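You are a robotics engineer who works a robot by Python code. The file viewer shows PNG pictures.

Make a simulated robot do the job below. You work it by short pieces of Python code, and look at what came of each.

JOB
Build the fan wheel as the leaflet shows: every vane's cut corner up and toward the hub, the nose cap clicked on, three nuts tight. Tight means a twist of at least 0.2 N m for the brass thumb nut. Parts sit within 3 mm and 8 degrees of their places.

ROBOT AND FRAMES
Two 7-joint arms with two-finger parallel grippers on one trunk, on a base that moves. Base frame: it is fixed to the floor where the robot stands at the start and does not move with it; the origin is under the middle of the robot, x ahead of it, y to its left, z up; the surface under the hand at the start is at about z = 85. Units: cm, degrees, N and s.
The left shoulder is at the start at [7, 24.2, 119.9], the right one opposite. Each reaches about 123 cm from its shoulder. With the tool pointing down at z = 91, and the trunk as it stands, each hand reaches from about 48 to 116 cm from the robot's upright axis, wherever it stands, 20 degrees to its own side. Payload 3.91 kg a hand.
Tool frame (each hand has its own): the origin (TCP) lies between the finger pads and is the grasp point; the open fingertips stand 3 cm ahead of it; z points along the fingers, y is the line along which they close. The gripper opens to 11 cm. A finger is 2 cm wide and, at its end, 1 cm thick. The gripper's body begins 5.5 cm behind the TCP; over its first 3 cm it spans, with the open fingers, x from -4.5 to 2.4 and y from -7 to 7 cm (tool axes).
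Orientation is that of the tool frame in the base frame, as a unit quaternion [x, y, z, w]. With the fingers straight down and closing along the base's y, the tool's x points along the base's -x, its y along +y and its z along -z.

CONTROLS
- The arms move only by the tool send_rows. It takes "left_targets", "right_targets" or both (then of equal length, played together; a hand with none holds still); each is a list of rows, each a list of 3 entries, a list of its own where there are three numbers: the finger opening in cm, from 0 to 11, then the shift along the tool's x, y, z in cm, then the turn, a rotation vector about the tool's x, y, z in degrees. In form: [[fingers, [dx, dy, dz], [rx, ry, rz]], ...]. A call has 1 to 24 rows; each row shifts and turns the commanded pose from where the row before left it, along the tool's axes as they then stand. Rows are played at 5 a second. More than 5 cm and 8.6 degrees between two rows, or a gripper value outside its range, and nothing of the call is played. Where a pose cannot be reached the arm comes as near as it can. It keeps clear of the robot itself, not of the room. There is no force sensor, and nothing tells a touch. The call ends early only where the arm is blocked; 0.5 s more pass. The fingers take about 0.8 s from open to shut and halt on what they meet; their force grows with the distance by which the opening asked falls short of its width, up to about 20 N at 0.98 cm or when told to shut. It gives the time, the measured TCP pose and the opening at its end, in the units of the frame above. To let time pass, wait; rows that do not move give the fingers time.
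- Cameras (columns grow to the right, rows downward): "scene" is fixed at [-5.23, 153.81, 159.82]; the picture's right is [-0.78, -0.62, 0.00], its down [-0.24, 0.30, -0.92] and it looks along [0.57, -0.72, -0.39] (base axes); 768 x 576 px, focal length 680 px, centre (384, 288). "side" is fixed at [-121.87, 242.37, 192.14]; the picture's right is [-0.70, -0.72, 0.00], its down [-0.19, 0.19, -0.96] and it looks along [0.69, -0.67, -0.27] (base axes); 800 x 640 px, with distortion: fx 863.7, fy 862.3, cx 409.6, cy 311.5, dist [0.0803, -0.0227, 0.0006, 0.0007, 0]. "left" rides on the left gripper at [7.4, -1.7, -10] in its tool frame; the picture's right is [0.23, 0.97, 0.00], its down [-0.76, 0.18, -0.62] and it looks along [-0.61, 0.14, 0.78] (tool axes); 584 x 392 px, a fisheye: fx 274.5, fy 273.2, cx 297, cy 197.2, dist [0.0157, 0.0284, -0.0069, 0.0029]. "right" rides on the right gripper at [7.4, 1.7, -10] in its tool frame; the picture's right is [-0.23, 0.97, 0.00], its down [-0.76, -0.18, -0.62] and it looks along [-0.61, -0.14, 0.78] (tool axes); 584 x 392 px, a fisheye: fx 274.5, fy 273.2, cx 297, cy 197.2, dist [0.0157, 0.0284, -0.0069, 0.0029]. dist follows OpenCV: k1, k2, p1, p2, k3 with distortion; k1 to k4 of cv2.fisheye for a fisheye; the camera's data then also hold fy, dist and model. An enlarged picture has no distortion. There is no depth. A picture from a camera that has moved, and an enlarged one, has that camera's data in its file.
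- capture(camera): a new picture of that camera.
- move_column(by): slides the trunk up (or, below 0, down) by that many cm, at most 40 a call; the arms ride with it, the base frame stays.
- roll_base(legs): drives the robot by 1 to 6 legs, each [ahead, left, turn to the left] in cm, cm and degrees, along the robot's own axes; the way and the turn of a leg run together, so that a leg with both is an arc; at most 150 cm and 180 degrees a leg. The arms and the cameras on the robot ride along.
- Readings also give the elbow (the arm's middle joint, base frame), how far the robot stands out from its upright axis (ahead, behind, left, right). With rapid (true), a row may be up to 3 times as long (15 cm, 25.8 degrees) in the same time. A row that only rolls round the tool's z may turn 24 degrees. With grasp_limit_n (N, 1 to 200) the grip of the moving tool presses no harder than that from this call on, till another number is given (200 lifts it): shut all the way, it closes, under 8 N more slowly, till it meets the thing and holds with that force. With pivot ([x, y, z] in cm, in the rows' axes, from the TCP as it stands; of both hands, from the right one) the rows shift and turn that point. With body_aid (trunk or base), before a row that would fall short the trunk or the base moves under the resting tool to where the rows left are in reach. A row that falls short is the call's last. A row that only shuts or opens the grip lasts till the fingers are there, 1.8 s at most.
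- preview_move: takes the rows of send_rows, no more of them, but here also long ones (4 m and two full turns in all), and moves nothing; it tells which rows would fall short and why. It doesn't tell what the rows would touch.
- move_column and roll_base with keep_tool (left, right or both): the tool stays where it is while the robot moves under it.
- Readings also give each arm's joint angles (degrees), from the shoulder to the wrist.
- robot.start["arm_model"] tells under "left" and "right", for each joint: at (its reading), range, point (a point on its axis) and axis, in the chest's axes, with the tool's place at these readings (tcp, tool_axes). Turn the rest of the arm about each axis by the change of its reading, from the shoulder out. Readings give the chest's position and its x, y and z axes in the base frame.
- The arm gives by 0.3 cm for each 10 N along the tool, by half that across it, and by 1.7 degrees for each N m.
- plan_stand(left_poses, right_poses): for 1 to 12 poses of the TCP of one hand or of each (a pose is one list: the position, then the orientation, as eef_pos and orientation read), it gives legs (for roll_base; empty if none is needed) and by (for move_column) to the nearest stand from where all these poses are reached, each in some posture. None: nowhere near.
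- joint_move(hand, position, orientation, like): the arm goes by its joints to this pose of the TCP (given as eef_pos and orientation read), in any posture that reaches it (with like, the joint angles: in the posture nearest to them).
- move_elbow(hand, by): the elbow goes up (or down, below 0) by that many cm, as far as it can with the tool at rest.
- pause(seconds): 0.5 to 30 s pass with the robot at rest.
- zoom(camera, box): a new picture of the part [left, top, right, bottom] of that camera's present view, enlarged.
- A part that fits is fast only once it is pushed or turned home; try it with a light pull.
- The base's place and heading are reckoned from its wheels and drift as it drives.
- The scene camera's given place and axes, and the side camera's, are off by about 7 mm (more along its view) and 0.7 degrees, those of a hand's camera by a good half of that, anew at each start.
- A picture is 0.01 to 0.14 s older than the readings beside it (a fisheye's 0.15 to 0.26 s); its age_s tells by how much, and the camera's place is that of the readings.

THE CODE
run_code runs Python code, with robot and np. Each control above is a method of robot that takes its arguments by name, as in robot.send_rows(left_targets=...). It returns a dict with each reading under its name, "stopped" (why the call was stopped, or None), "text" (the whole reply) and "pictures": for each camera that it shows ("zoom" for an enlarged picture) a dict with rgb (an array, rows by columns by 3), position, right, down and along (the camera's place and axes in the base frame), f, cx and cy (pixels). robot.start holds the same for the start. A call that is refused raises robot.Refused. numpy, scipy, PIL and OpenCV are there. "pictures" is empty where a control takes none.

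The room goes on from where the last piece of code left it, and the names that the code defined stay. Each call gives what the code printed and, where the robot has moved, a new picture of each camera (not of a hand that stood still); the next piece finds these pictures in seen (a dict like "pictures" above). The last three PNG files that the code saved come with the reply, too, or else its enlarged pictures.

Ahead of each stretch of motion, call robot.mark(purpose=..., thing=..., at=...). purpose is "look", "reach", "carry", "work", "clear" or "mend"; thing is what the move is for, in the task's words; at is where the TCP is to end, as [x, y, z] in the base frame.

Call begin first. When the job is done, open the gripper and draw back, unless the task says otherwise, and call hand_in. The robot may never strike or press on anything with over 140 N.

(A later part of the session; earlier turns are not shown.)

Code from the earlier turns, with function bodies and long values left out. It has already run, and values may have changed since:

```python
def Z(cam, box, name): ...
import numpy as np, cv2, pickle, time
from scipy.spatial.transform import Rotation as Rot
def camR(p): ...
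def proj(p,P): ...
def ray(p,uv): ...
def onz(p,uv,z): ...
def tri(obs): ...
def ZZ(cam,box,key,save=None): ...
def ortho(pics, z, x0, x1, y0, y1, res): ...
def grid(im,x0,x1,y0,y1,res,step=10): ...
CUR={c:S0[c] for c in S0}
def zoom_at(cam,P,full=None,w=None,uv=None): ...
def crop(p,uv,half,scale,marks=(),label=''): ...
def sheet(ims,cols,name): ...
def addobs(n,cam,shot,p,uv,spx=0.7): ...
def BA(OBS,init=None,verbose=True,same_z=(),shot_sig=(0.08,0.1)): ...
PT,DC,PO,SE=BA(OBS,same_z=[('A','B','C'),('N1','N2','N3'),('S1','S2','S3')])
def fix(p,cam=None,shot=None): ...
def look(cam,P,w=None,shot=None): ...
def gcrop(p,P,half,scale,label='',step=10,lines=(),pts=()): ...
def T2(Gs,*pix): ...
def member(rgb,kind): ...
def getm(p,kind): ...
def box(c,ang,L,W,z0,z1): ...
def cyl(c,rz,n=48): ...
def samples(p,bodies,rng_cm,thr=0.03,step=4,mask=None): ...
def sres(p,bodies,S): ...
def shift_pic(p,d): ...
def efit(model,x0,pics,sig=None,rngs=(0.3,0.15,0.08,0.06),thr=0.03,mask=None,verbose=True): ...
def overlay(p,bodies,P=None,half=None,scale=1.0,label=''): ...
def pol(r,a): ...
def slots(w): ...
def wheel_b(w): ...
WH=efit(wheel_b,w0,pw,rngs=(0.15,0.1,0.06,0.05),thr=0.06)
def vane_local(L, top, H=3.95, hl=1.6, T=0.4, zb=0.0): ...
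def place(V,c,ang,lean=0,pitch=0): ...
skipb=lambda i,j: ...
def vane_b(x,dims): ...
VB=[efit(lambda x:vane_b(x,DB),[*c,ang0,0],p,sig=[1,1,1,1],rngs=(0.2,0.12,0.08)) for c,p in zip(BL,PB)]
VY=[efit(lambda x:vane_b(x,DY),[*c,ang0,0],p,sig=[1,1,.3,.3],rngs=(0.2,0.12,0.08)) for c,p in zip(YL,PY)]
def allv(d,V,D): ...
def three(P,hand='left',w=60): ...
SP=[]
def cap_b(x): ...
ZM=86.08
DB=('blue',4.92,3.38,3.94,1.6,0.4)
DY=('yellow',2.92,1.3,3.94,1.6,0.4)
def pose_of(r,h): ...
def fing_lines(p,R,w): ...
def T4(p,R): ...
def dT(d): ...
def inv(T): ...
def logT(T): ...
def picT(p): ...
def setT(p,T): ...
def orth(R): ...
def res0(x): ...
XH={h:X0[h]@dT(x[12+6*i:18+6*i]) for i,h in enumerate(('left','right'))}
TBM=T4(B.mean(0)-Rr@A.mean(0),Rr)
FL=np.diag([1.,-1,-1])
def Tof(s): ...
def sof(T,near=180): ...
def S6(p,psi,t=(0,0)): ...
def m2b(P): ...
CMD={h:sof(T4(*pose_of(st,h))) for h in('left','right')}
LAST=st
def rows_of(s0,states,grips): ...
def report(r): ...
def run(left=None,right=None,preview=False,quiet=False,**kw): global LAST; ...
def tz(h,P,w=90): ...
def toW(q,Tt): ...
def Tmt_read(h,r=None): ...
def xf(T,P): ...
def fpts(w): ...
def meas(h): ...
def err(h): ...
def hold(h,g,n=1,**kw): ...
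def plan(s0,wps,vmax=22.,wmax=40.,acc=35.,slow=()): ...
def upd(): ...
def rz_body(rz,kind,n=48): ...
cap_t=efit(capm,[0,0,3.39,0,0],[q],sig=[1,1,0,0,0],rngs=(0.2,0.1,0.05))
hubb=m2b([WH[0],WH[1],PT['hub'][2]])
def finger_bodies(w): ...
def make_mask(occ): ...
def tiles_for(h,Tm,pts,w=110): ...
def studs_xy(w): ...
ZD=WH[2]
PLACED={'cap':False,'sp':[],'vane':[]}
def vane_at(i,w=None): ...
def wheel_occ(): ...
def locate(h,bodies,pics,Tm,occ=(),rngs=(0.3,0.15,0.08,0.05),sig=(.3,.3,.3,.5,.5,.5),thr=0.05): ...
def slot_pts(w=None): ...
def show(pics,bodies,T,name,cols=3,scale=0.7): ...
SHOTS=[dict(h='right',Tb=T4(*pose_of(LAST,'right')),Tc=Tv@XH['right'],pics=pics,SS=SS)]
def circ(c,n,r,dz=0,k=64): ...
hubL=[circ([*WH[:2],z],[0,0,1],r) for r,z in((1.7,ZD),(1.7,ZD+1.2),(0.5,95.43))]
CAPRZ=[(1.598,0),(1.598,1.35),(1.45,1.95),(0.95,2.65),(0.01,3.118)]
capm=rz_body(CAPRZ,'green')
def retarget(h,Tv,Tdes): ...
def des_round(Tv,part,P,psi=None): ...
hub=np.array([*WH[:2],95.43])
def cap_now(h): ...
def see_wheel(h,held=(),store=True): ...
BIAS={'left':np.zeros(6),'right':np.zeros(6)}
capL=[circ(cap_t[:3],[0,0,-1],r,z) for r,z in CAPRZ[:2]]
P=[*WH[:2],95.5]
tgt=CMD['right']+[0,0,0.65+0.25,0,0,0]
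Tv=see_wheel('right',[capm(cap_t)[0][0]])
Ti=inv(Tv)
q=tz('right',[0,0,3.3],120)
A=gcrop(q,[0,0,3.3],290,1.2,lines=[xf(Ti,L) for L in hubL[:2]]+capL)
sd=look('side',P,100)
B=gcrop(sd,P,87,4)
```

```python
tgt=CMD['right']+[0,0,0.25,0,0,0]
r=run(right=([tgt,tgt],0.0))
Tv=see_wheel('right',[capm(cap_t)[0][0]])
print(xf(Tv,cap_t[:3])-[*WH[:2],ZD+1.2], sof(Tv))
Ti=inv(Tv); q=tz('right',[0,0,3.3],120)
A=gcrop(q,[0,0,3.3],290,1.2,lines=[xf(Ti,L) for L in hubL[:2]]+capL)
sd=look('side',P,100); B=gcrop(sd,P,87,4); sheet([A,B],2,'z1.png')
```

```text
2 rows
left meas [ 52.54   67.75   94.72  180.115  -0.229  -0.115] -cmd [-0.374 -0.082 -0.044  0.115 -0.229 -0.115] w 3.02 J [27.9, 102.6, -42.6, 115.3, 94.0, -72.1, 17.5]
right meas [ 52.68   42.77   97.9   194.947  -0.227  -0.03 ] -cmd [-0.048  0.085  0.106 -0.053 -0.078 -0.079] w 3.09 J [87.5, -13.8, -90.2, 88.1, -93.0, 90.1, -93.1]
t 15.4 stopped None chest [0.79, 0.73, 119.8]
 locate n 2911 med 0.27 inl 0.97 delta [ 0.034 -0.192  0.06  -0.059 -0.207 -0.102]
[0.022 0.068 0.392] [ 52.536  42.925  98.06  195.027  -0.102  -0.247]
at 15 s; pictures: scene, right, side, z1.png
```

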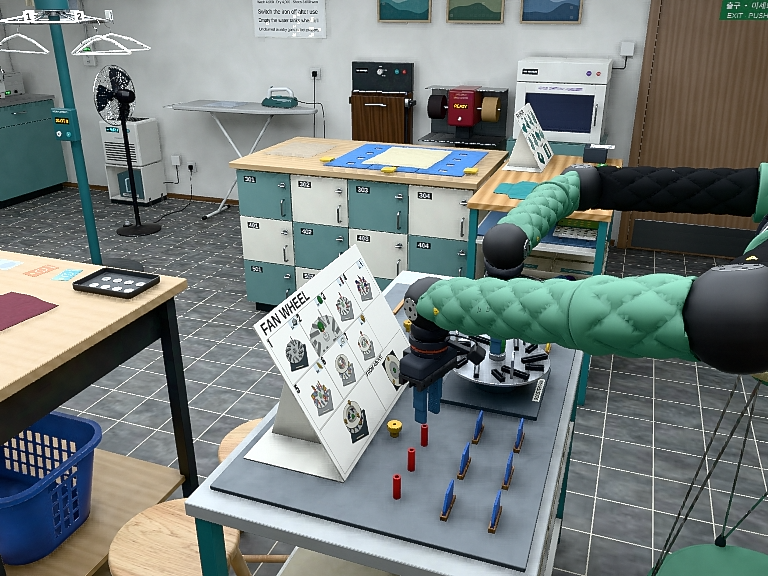

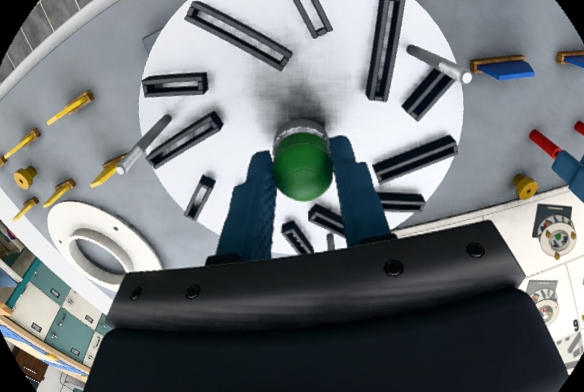

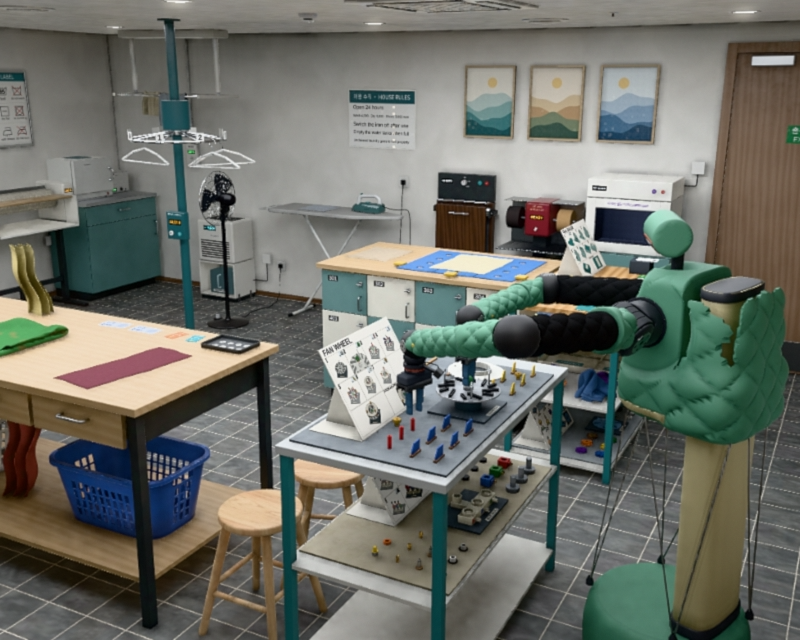

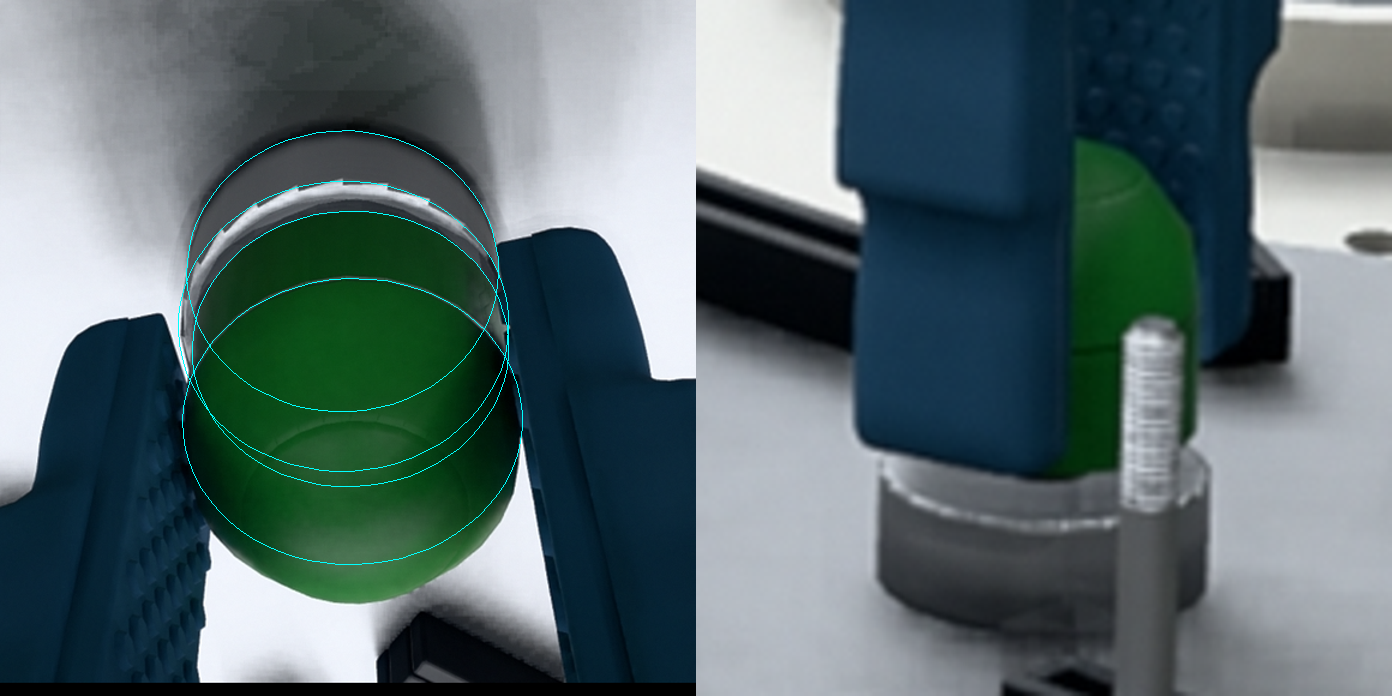

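```python
robot.mark(purpose='mend',thing='nose cap',at=list(hubb+[0,0,2.2]))
tgt=retarget('right',Tv,des_round(Tv,cap_t,hub+[0,0,0.4])); print(tgt-CMD['right'])
r=run(right=(plan(CMD['right'],[(tgt,0)],vmax=4,acc=10),0.0))
Tv=see_wheel('right',[capm(cap_t)[0][0]])
q=tz('right',[0,0,2],100)
print(efit(capm,cap_t,[q],sig=[1,1,0,0,0],rngs=(0.1,0.05)))
print(xf(Tv,cap_t[:3])-hub, sof(Tv))
sd=look('side',P,100); B=gcrop(sd,P,87,4); B.save('z1.png')
```

```text
[-0.006 -0.074  1.16  -0.     0.102  0.247]
4 rows
left meas [ 52.53   67.76   94.71  180.115  -0.229  -0.115] -cmd [-0.384 -0.072 -0.054  0.115 -0.229 -0.115] w 3.02 J [27.9, 102.6, -42.6, 115.3, 94.0, -72.1, 17.5]
right meas [ 52.72   42.51   99.04  194.947  -0.099  -0.129] -cmd [-0.001 -0.102  0.086 -0.053 -0.052 -0.425] w 3.09 J [88.1, -13.7, -89.5, 88.5, -92.4, 90.6, -92.9]
t 16.7 stopped None chest [0.79, 0.75, 119.8]
 locate n 2994 med 0.28 inl 0.98 delta [ 0.117 -0.042 -0.086  0.002 -0.084 -0.107]
n [191] med|r| 1.07 inl 0.60
[-0.172 -0.001  3.39   0.     0.   ]
[-0.059 -0.067  0.526] [ 52.456  42.788  99.345 195.031  -0.065  -0.243]
at 17 s; pictures: scene, right, side, z1.png
```

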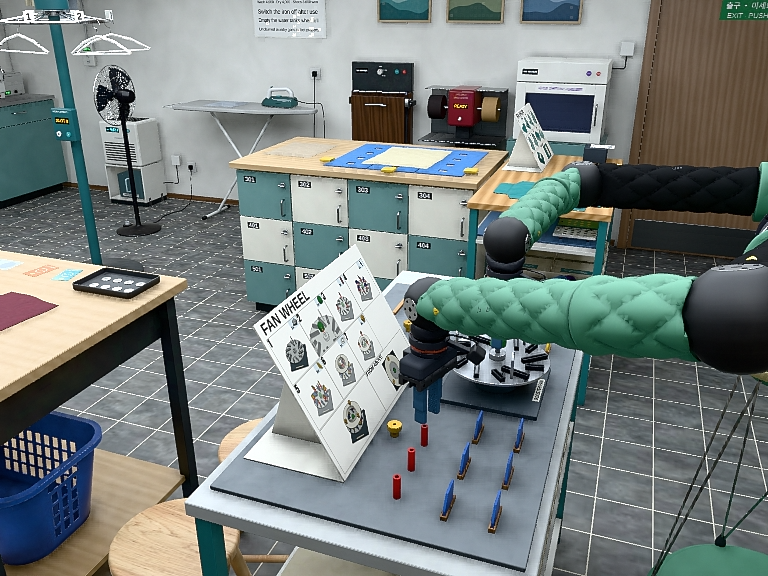

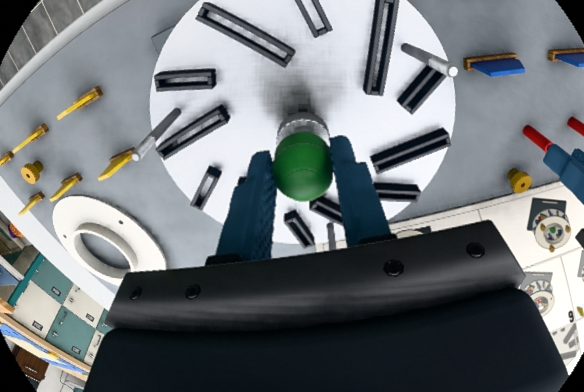

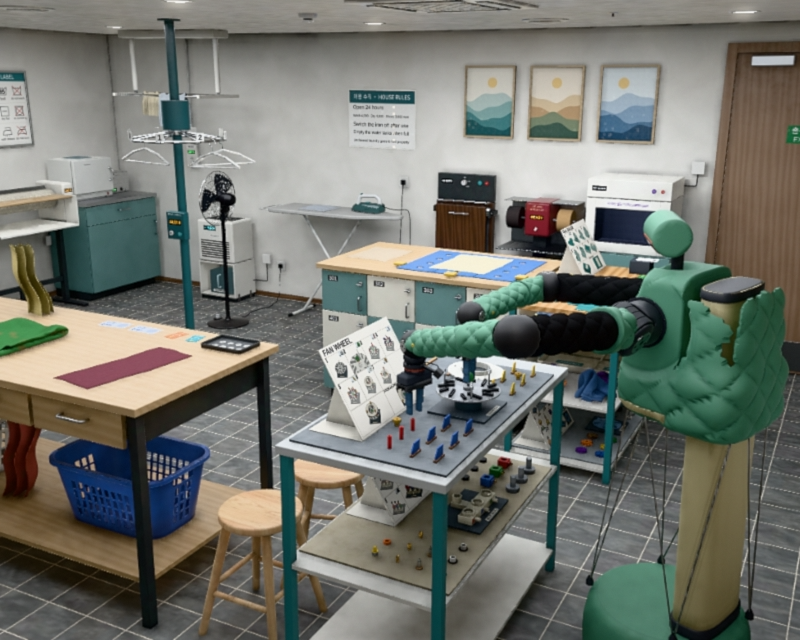

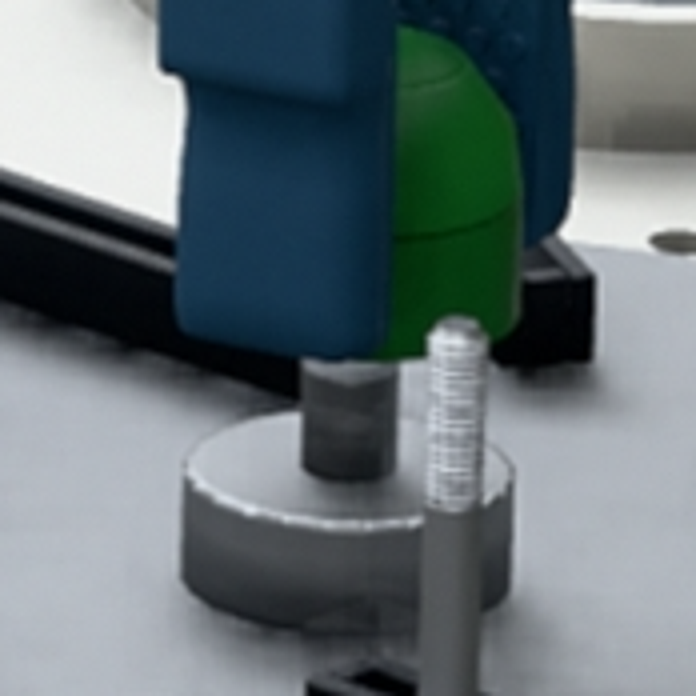

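```python
robot.mark(purpose='work',thing='nose cap',at=list(hubb+[0,0,2.2]))
a=CMD['right']+[0.05,0.055,-0.35,0,0,0]; tgt=a+[0,0,-1.32-0.75,0,0,0]
r=run(right=(plan(CMD['right'],[(a,0.2),(tgt,0)],vmax=2,acc=8),0.0))
Tv=see_wheel('right',[capm(cap_t)[0][0]]); print(xf(Tv,cap_t[:3])-[*WH[:2],ZD+1.2], 'give',Tv[2,3]-CMD['right'][2]-0.41)
tgt=CMD['right'].copy(); tgt[2]=97.69-0.40+0.16
r=run(right=(plan(CMD['right'],[(tgt,0)],vmax=2,acc=8),0.0))
Tv=see_wheel('right',[capm(cap_t)[0][0]]); print(xf(Tv,cap_t[:3])-[*WH[:2],ZD+1.2], 'give',Tv[2,3]-CMD['right'][2]-0.41)
Ti=inv(Tv); q=tz('right',[0,0,3.3],120)
A=gcrop(q,[0,0,3.3],290,1.2,lines=[xf(Ti,L) for L in hubL[:2]]+capL)
sd=look('side',P,100); B=gcrop(sd,P,87,4); sheet([A,B],2,'z1.png')
```

```text
7 rows
left meas [ 52.51   67.75   94.87  180.115  -0.114  -0.229] -cmd [-0.404 -0.082  0.106  0.115 -0.114 -0.229] w 3.02 J [27.9, 102.5, -42.7, 115.2, 94.0, -72.1, 17.5]
right meas [ 52.74   42.61   97.42  195.061   0.455   0.06 ] -cmd [-0.031 -0.057  0.886  0.061  0.502 -0.237] w 3.09 J [87.1, -13.6, -90.6, 88.2, -93.3, 89.4, -93.2]
t 18.1 stopped None chest [0.71, 0.79, 119.87]
 locate n 2927 med 0.23 inl 0.98 delta [ 0.078 -0.046 -0.138  0.278 -0.101  0.034]
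[-0.005  0.056  0.109] give 0.8334731073879846
4 rows
left meas [ 52.59   67.86   94.69  180.115  -0.229  -0.115] -cmd [-0.324  0.028 -0.074  0.115 -0.229 -0.115] w 3.02 J [27.9, 102.6, -42.6, 115.2, 94.0, -72.2, 17.5]
right meas [ 52.76   42.62   97.42  195.174   0.197   0.257] -cmd [-0.011 -0.047 -0.03   0.174  0.244 -0.039] w 3.09 J [87.2, -13.5, -90.5, 88.4, -93.1, 89.5, -93.2]
t 19.1 stopped None chest [0.77, 0.9, 119.77]
 locate n 2940 med 0.23 inl 0.97 delta [ 0.099 -0.098 -0.048  0.028 -0.119  0.029]
[-0.005  0.011  0.018] give -0.17285541100959617
at 19 s; pictures: scene, right, side, z1.png
```

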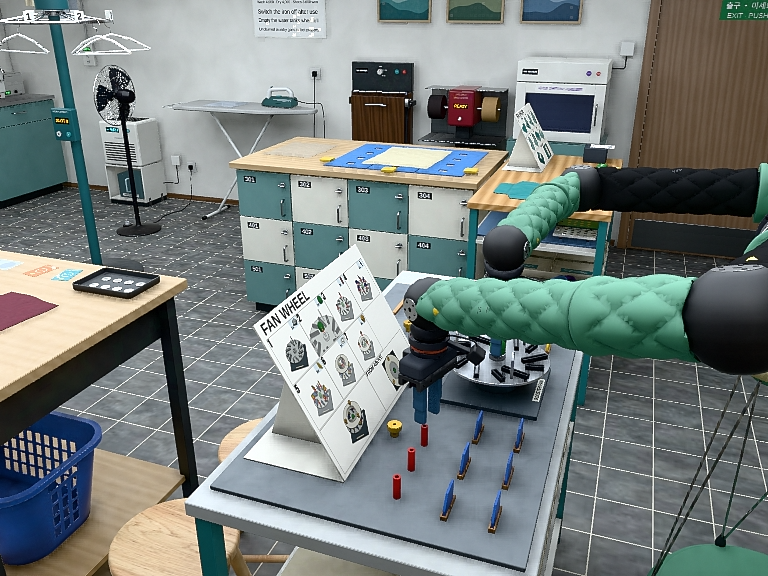

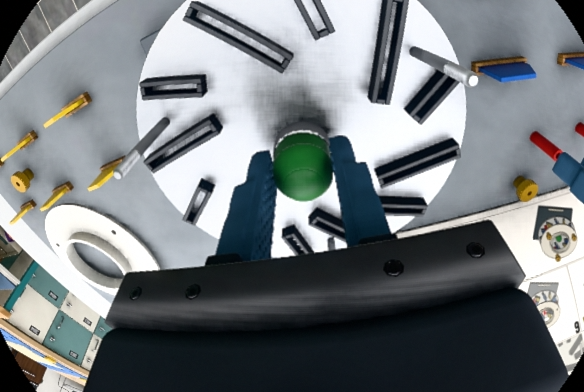

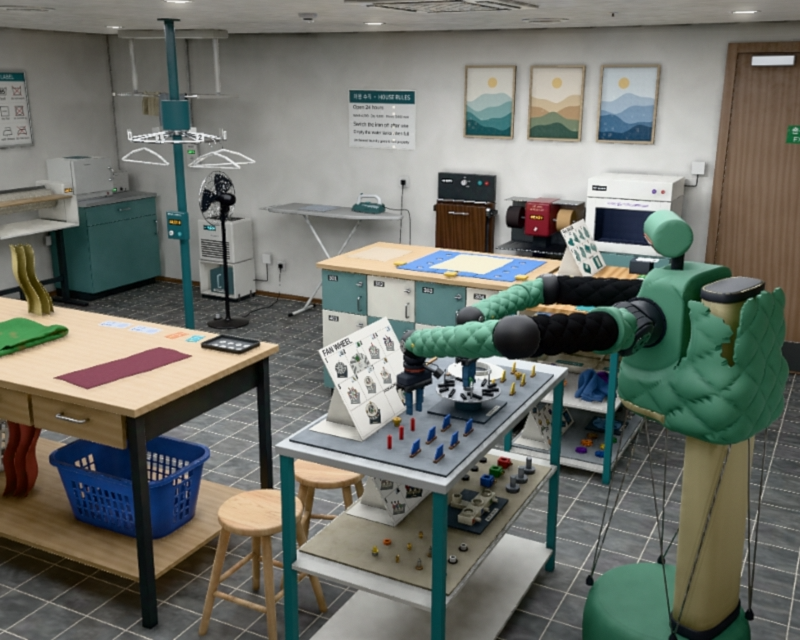

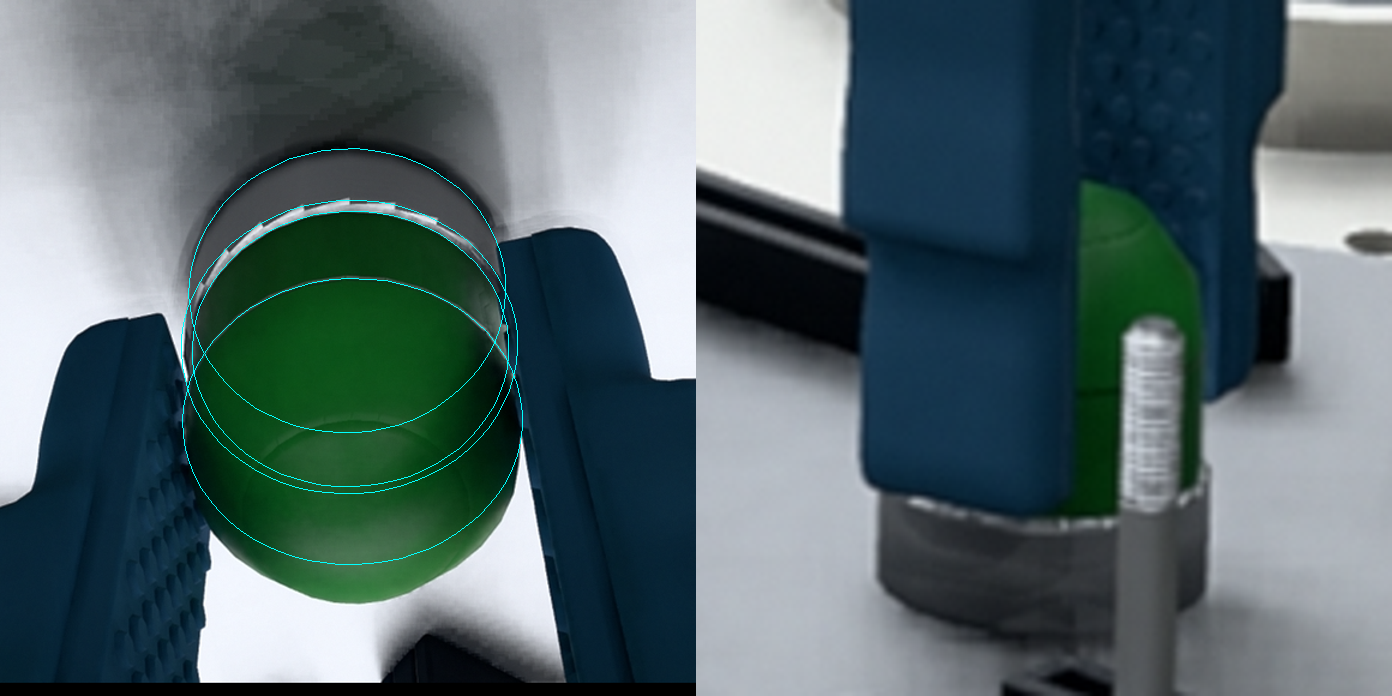

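```python
LAST=robot.pause(seconds=0.5); report(LAST)
Tv=see_wheel('right',[capm(cap_t)[0][0]]); print(xf(Tv,cap_t[:3])-[*WH[:2],ZD+1.2], 'give',Tv[2,3]-CMD['right'][2]-0.41, sof(Tv))
# left hand: locate from spacers and blue vanes
cap_now('left')
def sp_body(k): return (cyl(SP[k][:2],[(0.632,ZM),(0.632,ZM+4.01)]),'red')
def tray_bodies(sps,blues,yels):
    return [sp_body(k) for k in sps]+[b for k in blues for b in vane_b(VB[k],DB)]+[b for k in yels for b in vane_b(VY[k],DY)]
for v in VB: v[2]=108.3; v[3]=0
for v in VY: v[2]=108.25; v[3]=0
B=tray_bodies([0,1,2],[0,1,2],[]); Tm=Tmt_read('left')
pts=np.vstack([[b[0].mean(0),b[0][0],b[0][-1]] for b in B])
pics=tiles_for('left',Tm,pts); print(len(pics))
TvL,SS=locate('left',B,pics,Tm,thr=0.03); print(sof(TvL),sof(Tm))
show(pics,B,TvL,'z1.png')
```

```text
left meas [ 52.57   67.82   94.74  180.115  -0.229  -0.115] -cmd [-0.344 -0.012 -0.024  0.115 -0.229 -0.115] w 3.02 J [27.9, 102.7, -42.6, 115.3, 94.0, -72.2, 17.6]
right meas [ 52.75   42.61   97.42  195.061   0.44    0.174] -cmd [-0.021 -0.057 -0.03   0.061  0.487 -0.123] w 3.09 J [87.2, -13.4, -90.4, 88.5, -93.1, 89.4, -93.1]
t 19.6 stopped None chest [0.8, 0.92, 119.79]
 locate n 2971 med 0.23 inl 0.98 delta [ 0.088 -0.099 -0.048  0.165  0.008 -0.058]
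[-0.005  0.007  0.017] give -0.17345165416888958 [ 52.531  42.84   97.687 195.096   0.293   0.106]
5
 locate n 565 med 0.34 inl 0.99 delta [ 0.069 -0.21  -0.154 -0.091 -0.273 -0.12 ]
[ 52.352  67.961  95.121 180.213  -0.123  -0.42 ] [ 52.421  68.17   94.966 180.092  -0.215  -0.147]
at 20 s; pictures: scene, side, z1.png
```

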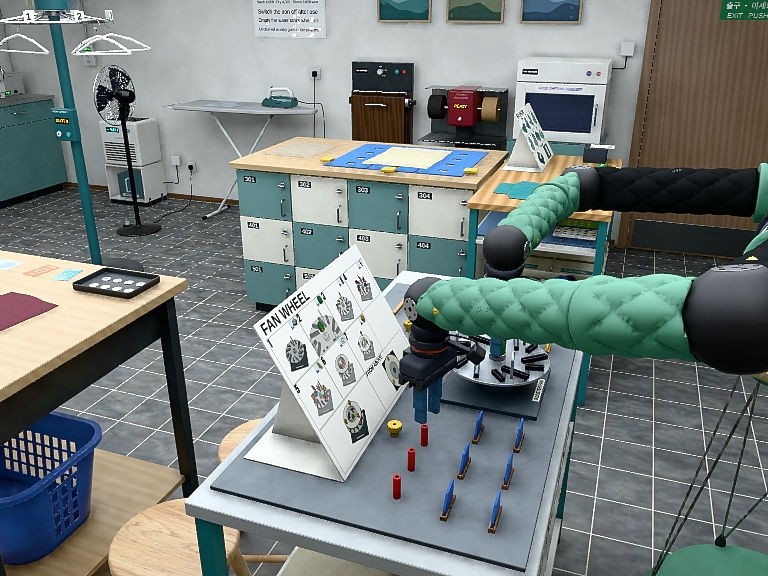

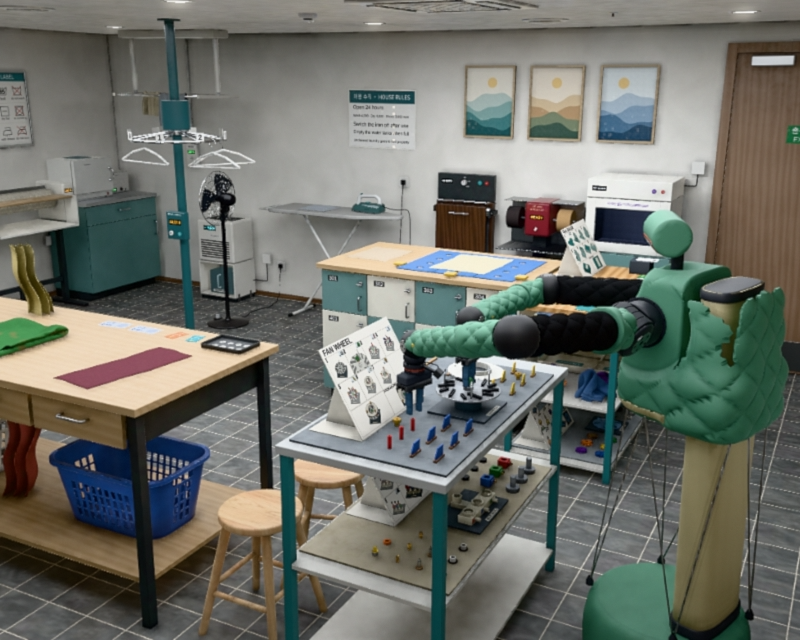

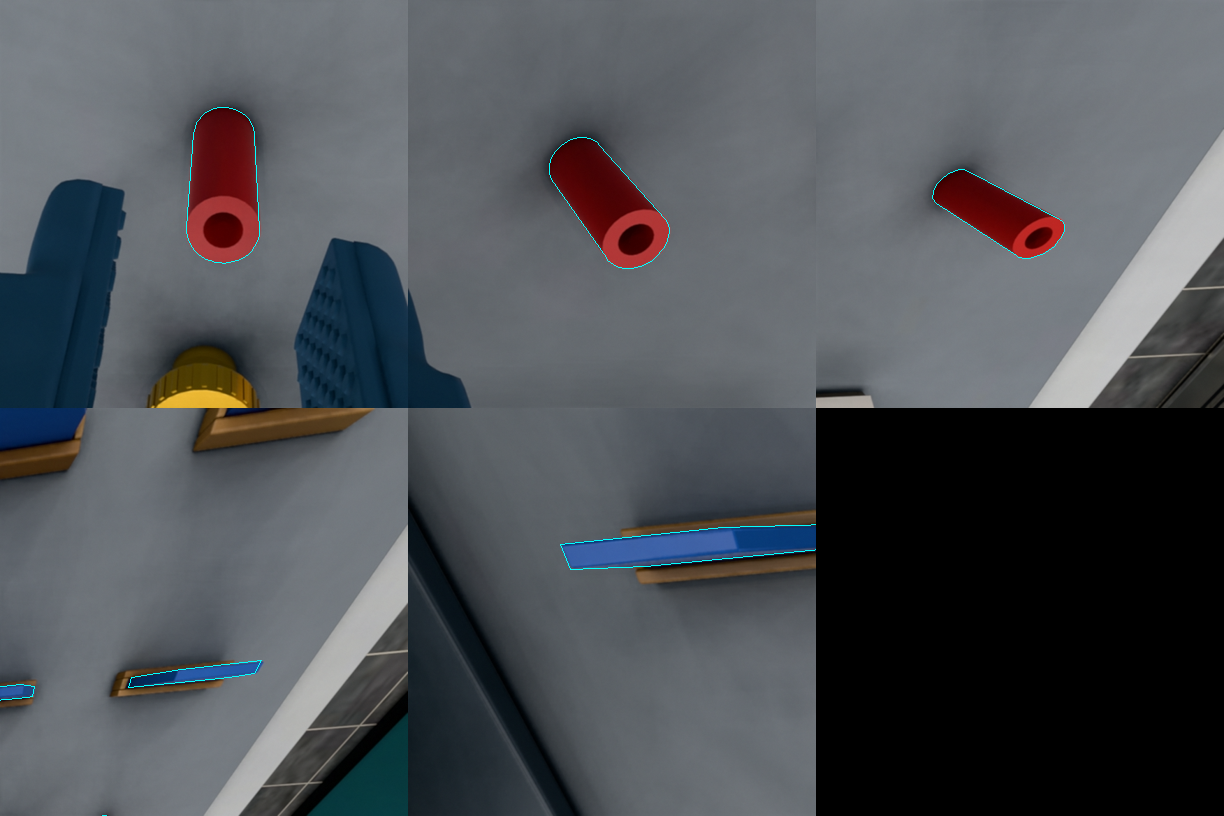

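```python
PLACED['cap']=True
def settle(S,n=2): return list(S)+[S[-1]]*n
GD=1.5   # grip depth on a vane
def vane_grip(v,u):
    """TCP (model frame) for gripping a standing vane u cm from its middle toward the cut corner"""
    return S6([*(v[:2]+pol(u,v[2])),ZM+3.94-GD+3.0],v[2])
def sb(s): return sof(TBM@Tof(s),s[3])
tg=sb(vane_grip(VY[2],-0.5))+[0,0,4.0,0,0,0]
c=CMD['right'].copy(); a=c.copy(); a[2]=106; b=tg.copy(); b[2]=106
S=plan(c,[(a,5),(b,8),(tg,0)])
SR=[c]+settle(S); g=[5.0]*6+[2.0]*(len(SR)-6)
run(right=(SR,g),preview=True)
robot.mark(purpose='clear',thing='nose cap',at=list(tg[:3]))
r=run(right=(SR,g))
def see_tray(h,sps=(),blues=(),yels=(),held=(),store=True,fig=None,extra=()):
    cap_now(h); B=tray_bodies(sps,blues,yels)+list(extra); Tm=Tmt_read(h)@dT(BIAS[h])
    pts=np.vstack([[b[0].mean(0),b[0][0],b[0][-1]] for b in B]); pics=tiles_for(h,Tm,pts)
    Tv,SS=locate(h,B,pics,Tm,[(V,'t') for V in held],thr=0.03)
    if store: SHOTS.append(dict(h=h,Tb=T4(*pose_of(LAST,h)),Tc=Tv@XH[h],tray=True))
    if fig: show(pics[:6],B,Tv,fig,scale=0.55)
    return Tv
TvL=see_tray('left',[0,1,2],[0,1,2]); print(sof(TvL))
TvR=see_tray('right',yels=range(6),fig='z1.png'); print(sof(TvR))
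P=[*WH[:2],95.5]; sd=look('side',P,100); gcrop(sd,P,87,4).save('z2.png')
```

```text
21 rows: every row is in reach
21 rows
left meas [ 52.57   67.7    94.88  180.115  -0.229  -0.115] -cmd [-0.344 -0.132  0.116  0.115 -0.229 -0.115] w 3.02 J [28.6, 102.3, -43.5, 114.8, 94.0, -72.1, 17.1]
right meas [ 57.99    0.6    95.45  108.392   0.16    0.026] -cmd [-0.028 -0.224  0.142  0.119  0.174 -0.006] w 1.99 J [83.4, 32.1, -89.1, 123.3, -96.5, 90.5, -17.3]
t 24.4 stopped None chest [0.89, 0.43, 119.92]
 locate n 627 med 0.31 inl 0.99 delta [-0.013 -0.173 -0.022 -0.077 -0.282 -0.103]
[ 52.435  67.877  95.128 180.196  -0.137  -0.428]
 locate n 157 med 0.40 inl 0.96 delta [ 0.219 -0.055 -0.048 -0.131 -0.662  0.215]
[ 57.693   1.138  95.71  108.154  -0.413  -0.338]
at 24 s; pictures: scene, right, side, z1.png, z2.png
```

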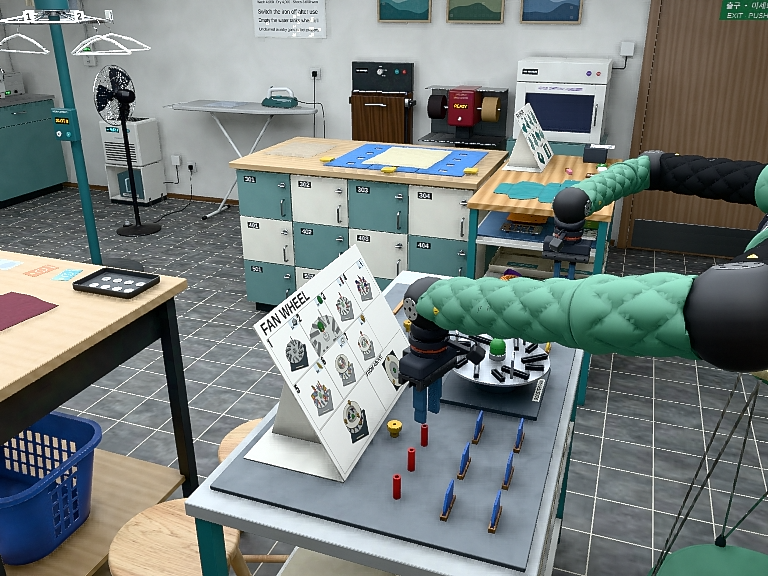

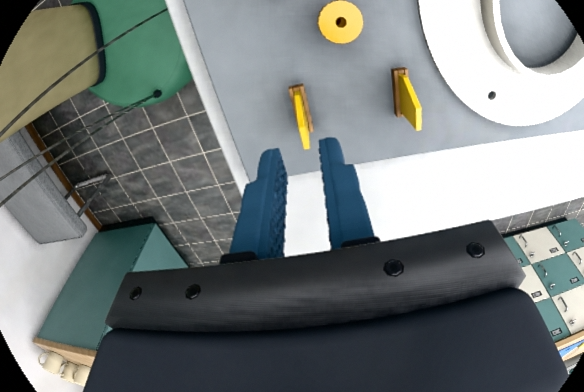

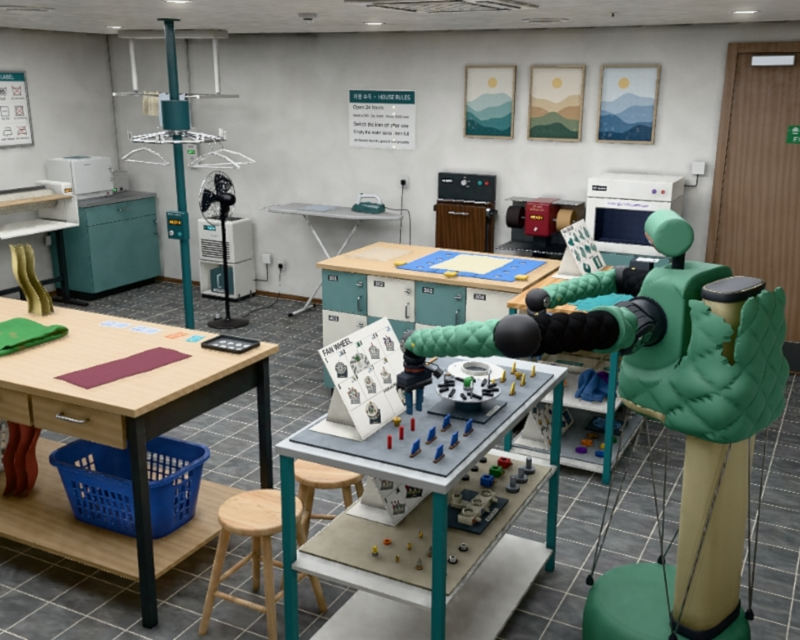

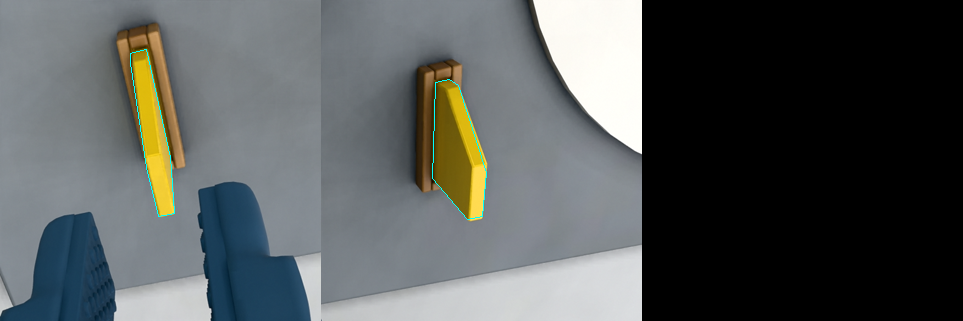

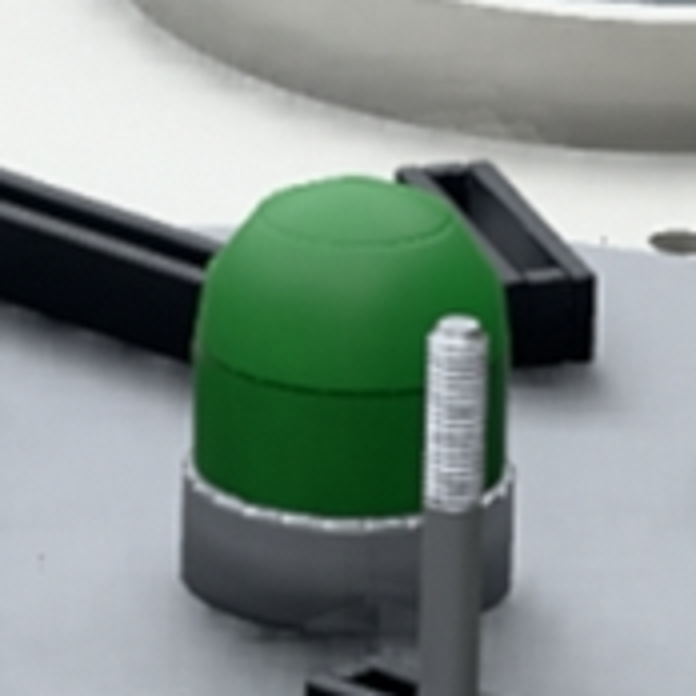

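```python
def sp_grip(k,psi): return S6([*SP[k][:2],ZM+4.01-1.6+3.0],psi)
def grab(h,Tv,sdes,w,force,lvl=0.5):
    s=sof(Tv,sdes[3]); d=np.array(sdes,float); d[4:]=s[4:]*(1-lvl)
    tgt=retarget(h,Tv,Tof(d)); c=CMD[h]; a=tgt.copy(); a[2]=c[2]-0.4*(c[2]-tgt[2]); print('corr',tgt-c)
    S=plan(c,[(a,1.2),(tgt,0)],vmax=8,acc=20)
    return run(**{h:(S+[tgt,tgt],[w]*(len(S)+1)+[0.0])},grasp_limit_n=force)
robot.mark(purpose='reach',thing='red spacer',at=list(sb(sp_grip(0,180))[:3]))
r=grab('left',TvL,sp_grip(0,180),3.0,10)
spm=rz_body([(0.632,0),(0.632,4.01)],'red')
TvL=see_tray('left',[1,2],[0,1,2]); print(sof(TvL))
def held_sp(h,x0,sig,fig=None):
    pp=[tz(h,[0,0,4.6],70),tz(h,[0,0,1.8],70)]
    x=efit(spm,x0,pp,sig=sig,rngs=(0.15,0.08,0.04),mask=make_mask([V*[1,1,1] for V in finger_bodies(LAST[h+'_grip_width']+0.25)]))
    if fig: sheet([overlay(p,spm(x)) for p in pp],2,fig)
    return x
p0=xf(inv(TvL),[*SP[0][:2],ZM]); print(p0)
sp_t=held_sp('left',[*p0,0,0],[1,1,0,3,3],'z1.png'); print(sp_t)
```

```text
corr [ 0.331  0.306 -3.638 -0.196  0.068  0.214]
7 rows
left meas [ 53.19   68.1    91.16  179.771  -0.344   0.001] -cmd [-0.055 -0.038  0.035 -0.033 -0.412 -0.213] w 1.17 J [26.9, 100.2, -44.7, 113.3, 91.7, -70.1, 16.6]
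right meas [ 57.98    0.6    95.47  108.392   0.16    0.026] -cmd [-0.038 -0.224  0.162  0.119  0.174 -0.006] w 1.99 J [83.4, 32.1, -89.1, 123.3, -96.5, 90.5, -17.3]
t 27.8 stopped None chest [0.89, 0.4, 119.92]
 locate n 577 med 0.37 inl 0.98 delta [ 0.125 -0.191 -0.061 -0.212 -0.329  0.014]
[ 52.918  68.26   91.449 179.735  -0.119  -0.361]
[ 0.183 -0.067  5.368]
n [102, 79] med|r| 0.58 inl 0.86
[ 0.19  -0.003  5.368  0.55   1.411]
at 28 s; pictures: scene, left, side, z1.png
```

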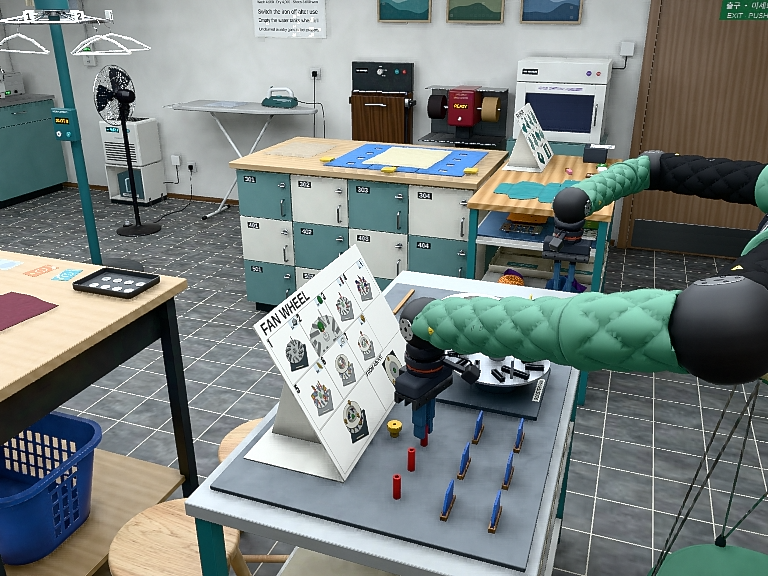

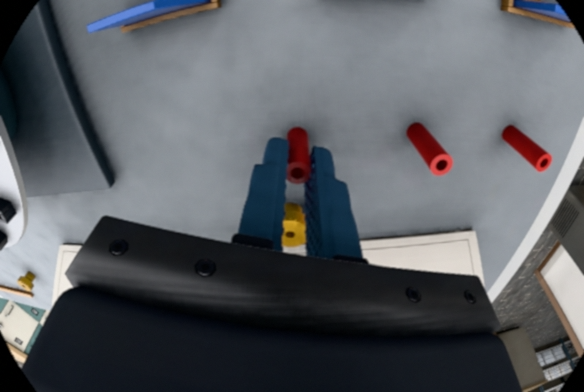

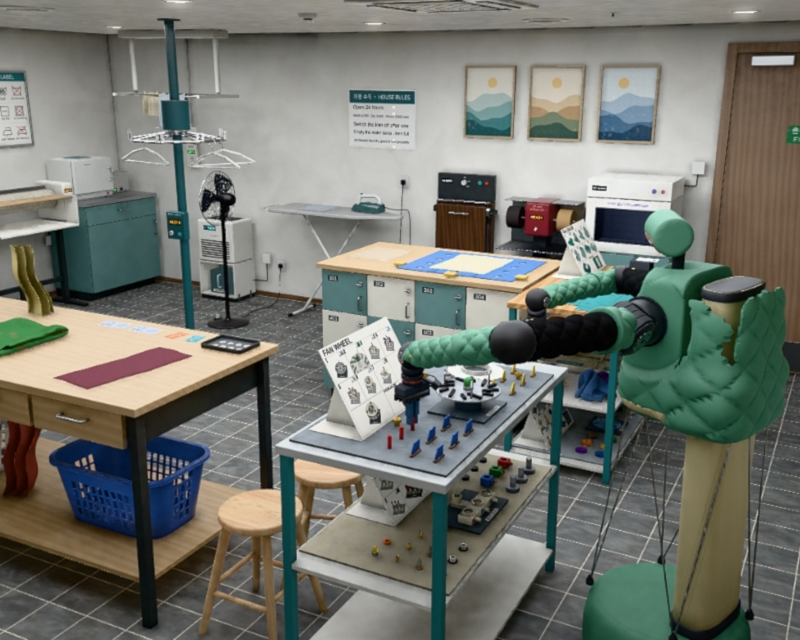

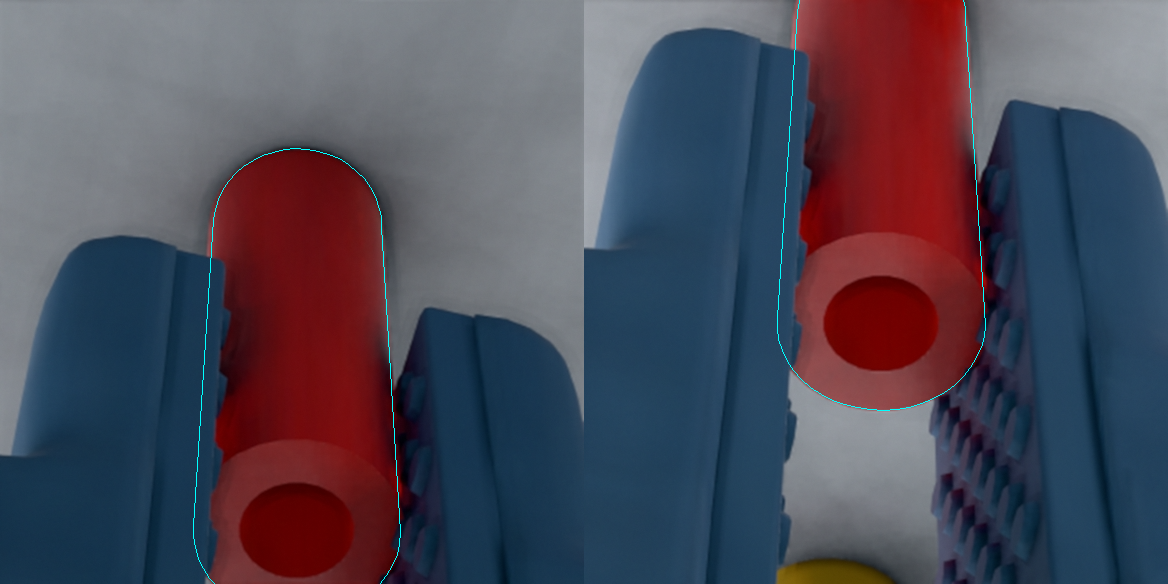

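```python
def sp_local(d):
    r,b,H,rh=d
    return cyl((0,0),[(r-b,0),(r,b),(r,H-b),(r-b,H)],48), cyl((0,0),[(rh,H)],48)
Th=Tof([52.352,67.961,95.121,180.213,-0.123,-0.42])
def m(x):
    Ti=inv(Th@dT(x[:6])); V,Hh=sp_local(x[6:10]); B=[]
    for k in range(3):
        c=np.r_[SP[k][:2]+x[10+2*k:12+2*k],ZM]
        B+=[(xf(Ti,V+c),'red'),(xf(Ti,Hh+c),'dark')]
    return B+[(xf(Ti,b[0]),)+tuple(b[1:]) for b in tray_bodies([],[0,1,2],[])]
x=efit(m,[0]*6+[0.63,0.02,4.0,0.33]+[0]*6,pics,sig=[.3]*6+[1,1,1,1]+[0.02]*6,rngs=(0.08,0.05,0.04),thr=0.02); print(x)
SPD=x[6:10]; SPV,SPH=sp_local(SPD)
def spm(x):
    R=Rot.from_rotvec(np.radians([x[3],x[4],0])).as_matrix()@FL
    return [(SPV@R.T+x[:3],'red'),(SPH@R.T+x[:3],'hole')]
_member=member
def member(rgb,kind):
    if kind=='hole':
        a=rgb.astype(np.float32); return -(a[...,1]+a[...,2])/510*3
    return _member(rgb,kind)
sp_t=held_sp('left',[*p0,0,0],[1,1,0,3,3],'z1.png'); print(sp_t)
print(held_sp('left',sp_t,[1,1,1,3,3]))
```

```text
n [76, 78, 68, 61, 111] med|r| 0.11 inl 1.00
[-0.007 -0.004  0.015  0.025  0.081 -0.015  0.661  0.024  3.971  0.344 -0.001 -0.008 -0.004 -0.001 -0.007  0.004]
n [164, 149] med|r| 0.76 inl 0.81
[ 0.159 -0.021  5.368  0.649  1.016]
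n [163, 148] med|r| 0.47 inl 0.89
[ 0.21  -0.041  5.245  0.732  0.565]
at 28 s; pictures: z1.png
```

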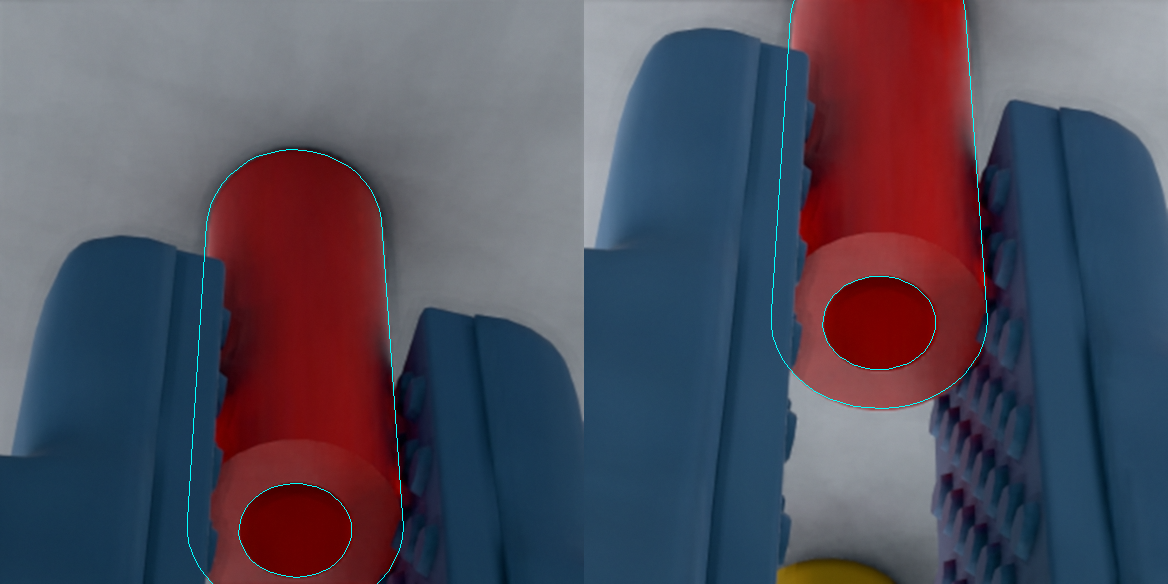

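```python
def held_sp(h,x0,sig,fig=None):
    pp=[tz(h,[0,0,4.6],70),tz(h,[0,0,1.8],70)]
    x=efit(spm,x0,pp,sig=sig,rngs=(0.15,0.06,0.03),mask=make_mask(finger_bodies(LAST[h+'_grip_width'])),thr=0.02)
    if fig: sheet([overlay(p,spm(x)) for p in pp],2,fig)
    return x
sp_t=held_sp('left',[*p0,0,0],[1,1,0,3,3]); print(sp_t, held_sp('left',sp_t,[1,1,1,3,3]))
ZS_TOP=98.9
def stud(k): return np.array([*studs_xy(WH)[k],ZS_TOP])
print([stud(k) for k in range(3)],[PT[n] for n in 'ACB'])
def carry(h,tgt,ztop,g,up=2.5,r1=9,r2=6,vmax=22,slow_start=(1.2,5),slow_end=(1.5,6),n=3):
    c=CMD[h].copy(); a=c.copy(); a[2]=max(ztop,c[2]+up); b=tgt.copy(); b[2]=max(ztop,tgt[2]+1.5)
    r1=min(r1,a[2]-c[2]-up); 
    return settle(plan(c,[(a,max(r1,0.3)),(b,min(r2,b[2]-tgt[2])),(tgt,0)],vmax=vmax,slow=[(0,*slow_start),(1,*slow_end)]),n)
Td=des_round(TvL,np.r_[sp_t[:3],0,0],stud(0)+[0,0,0.9],165)
tgt=sb(sof(Td,165))
S=carry('left',tgt,108.5,0.0,r1=12)
print(np.array(S)[:,:4])
run(left=(S,0.0),preview=True)
```

```text
n [150, 119] med|r| 0.64 inl 0.84
n [151, 116] med|r| 0.44 inl 0.92
[ 0.16  -0.02   5.368  0.613  1.024] [ 0.209 -0.038  5.249  0.68   0.59 ]
[array([60.765, 45.542, 98.9  ]), array([46.354, 48.551, 98.9  ]), array([50.953, 34.565, 98.9  ])] [array([60.738, 45.541, 98.902]), array([46.346, 48.598, 98.905]), array([50.936, 34.588, 98.901])]
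[[ 53.245  68.138  91.755 179.804]
 [ 53.245  68.138  92.805 179.804]
 [ 53.245  68.138  94.888 179.804]
 [ 53.267  68.075  98.22  179.763]
 [ 53.546  67.256 102.257 179.236]
 [ 54.281  65.106 105.698 177.852]
 [ 55.436  61.723 107.76  175.675]
 [ 56.756  57.858 108.472 173.186]
 [ 58.1    53.922 108.5   170.653]
 [ 59.441  49.998 108.5   168.127]
 [ 60.513  46.858 108.195 166.106]
 [ 60.985  45.477 106.755 165.217]
 [ 61.077  45.208 105.612 165.044]
 [ 61.088  45.175 104.943 165.023]
 [ 61.088  45.175 104.943 165.023]
 [ 61.088  45.175 104.943 165.023]
 [ 61.088  45.175 104.943 165.023]]
17 rows: every row is in reach
at 28 s; pictures: scene, side, 331_zoom.png, 332_zoom.png, 333_zoom.png
```

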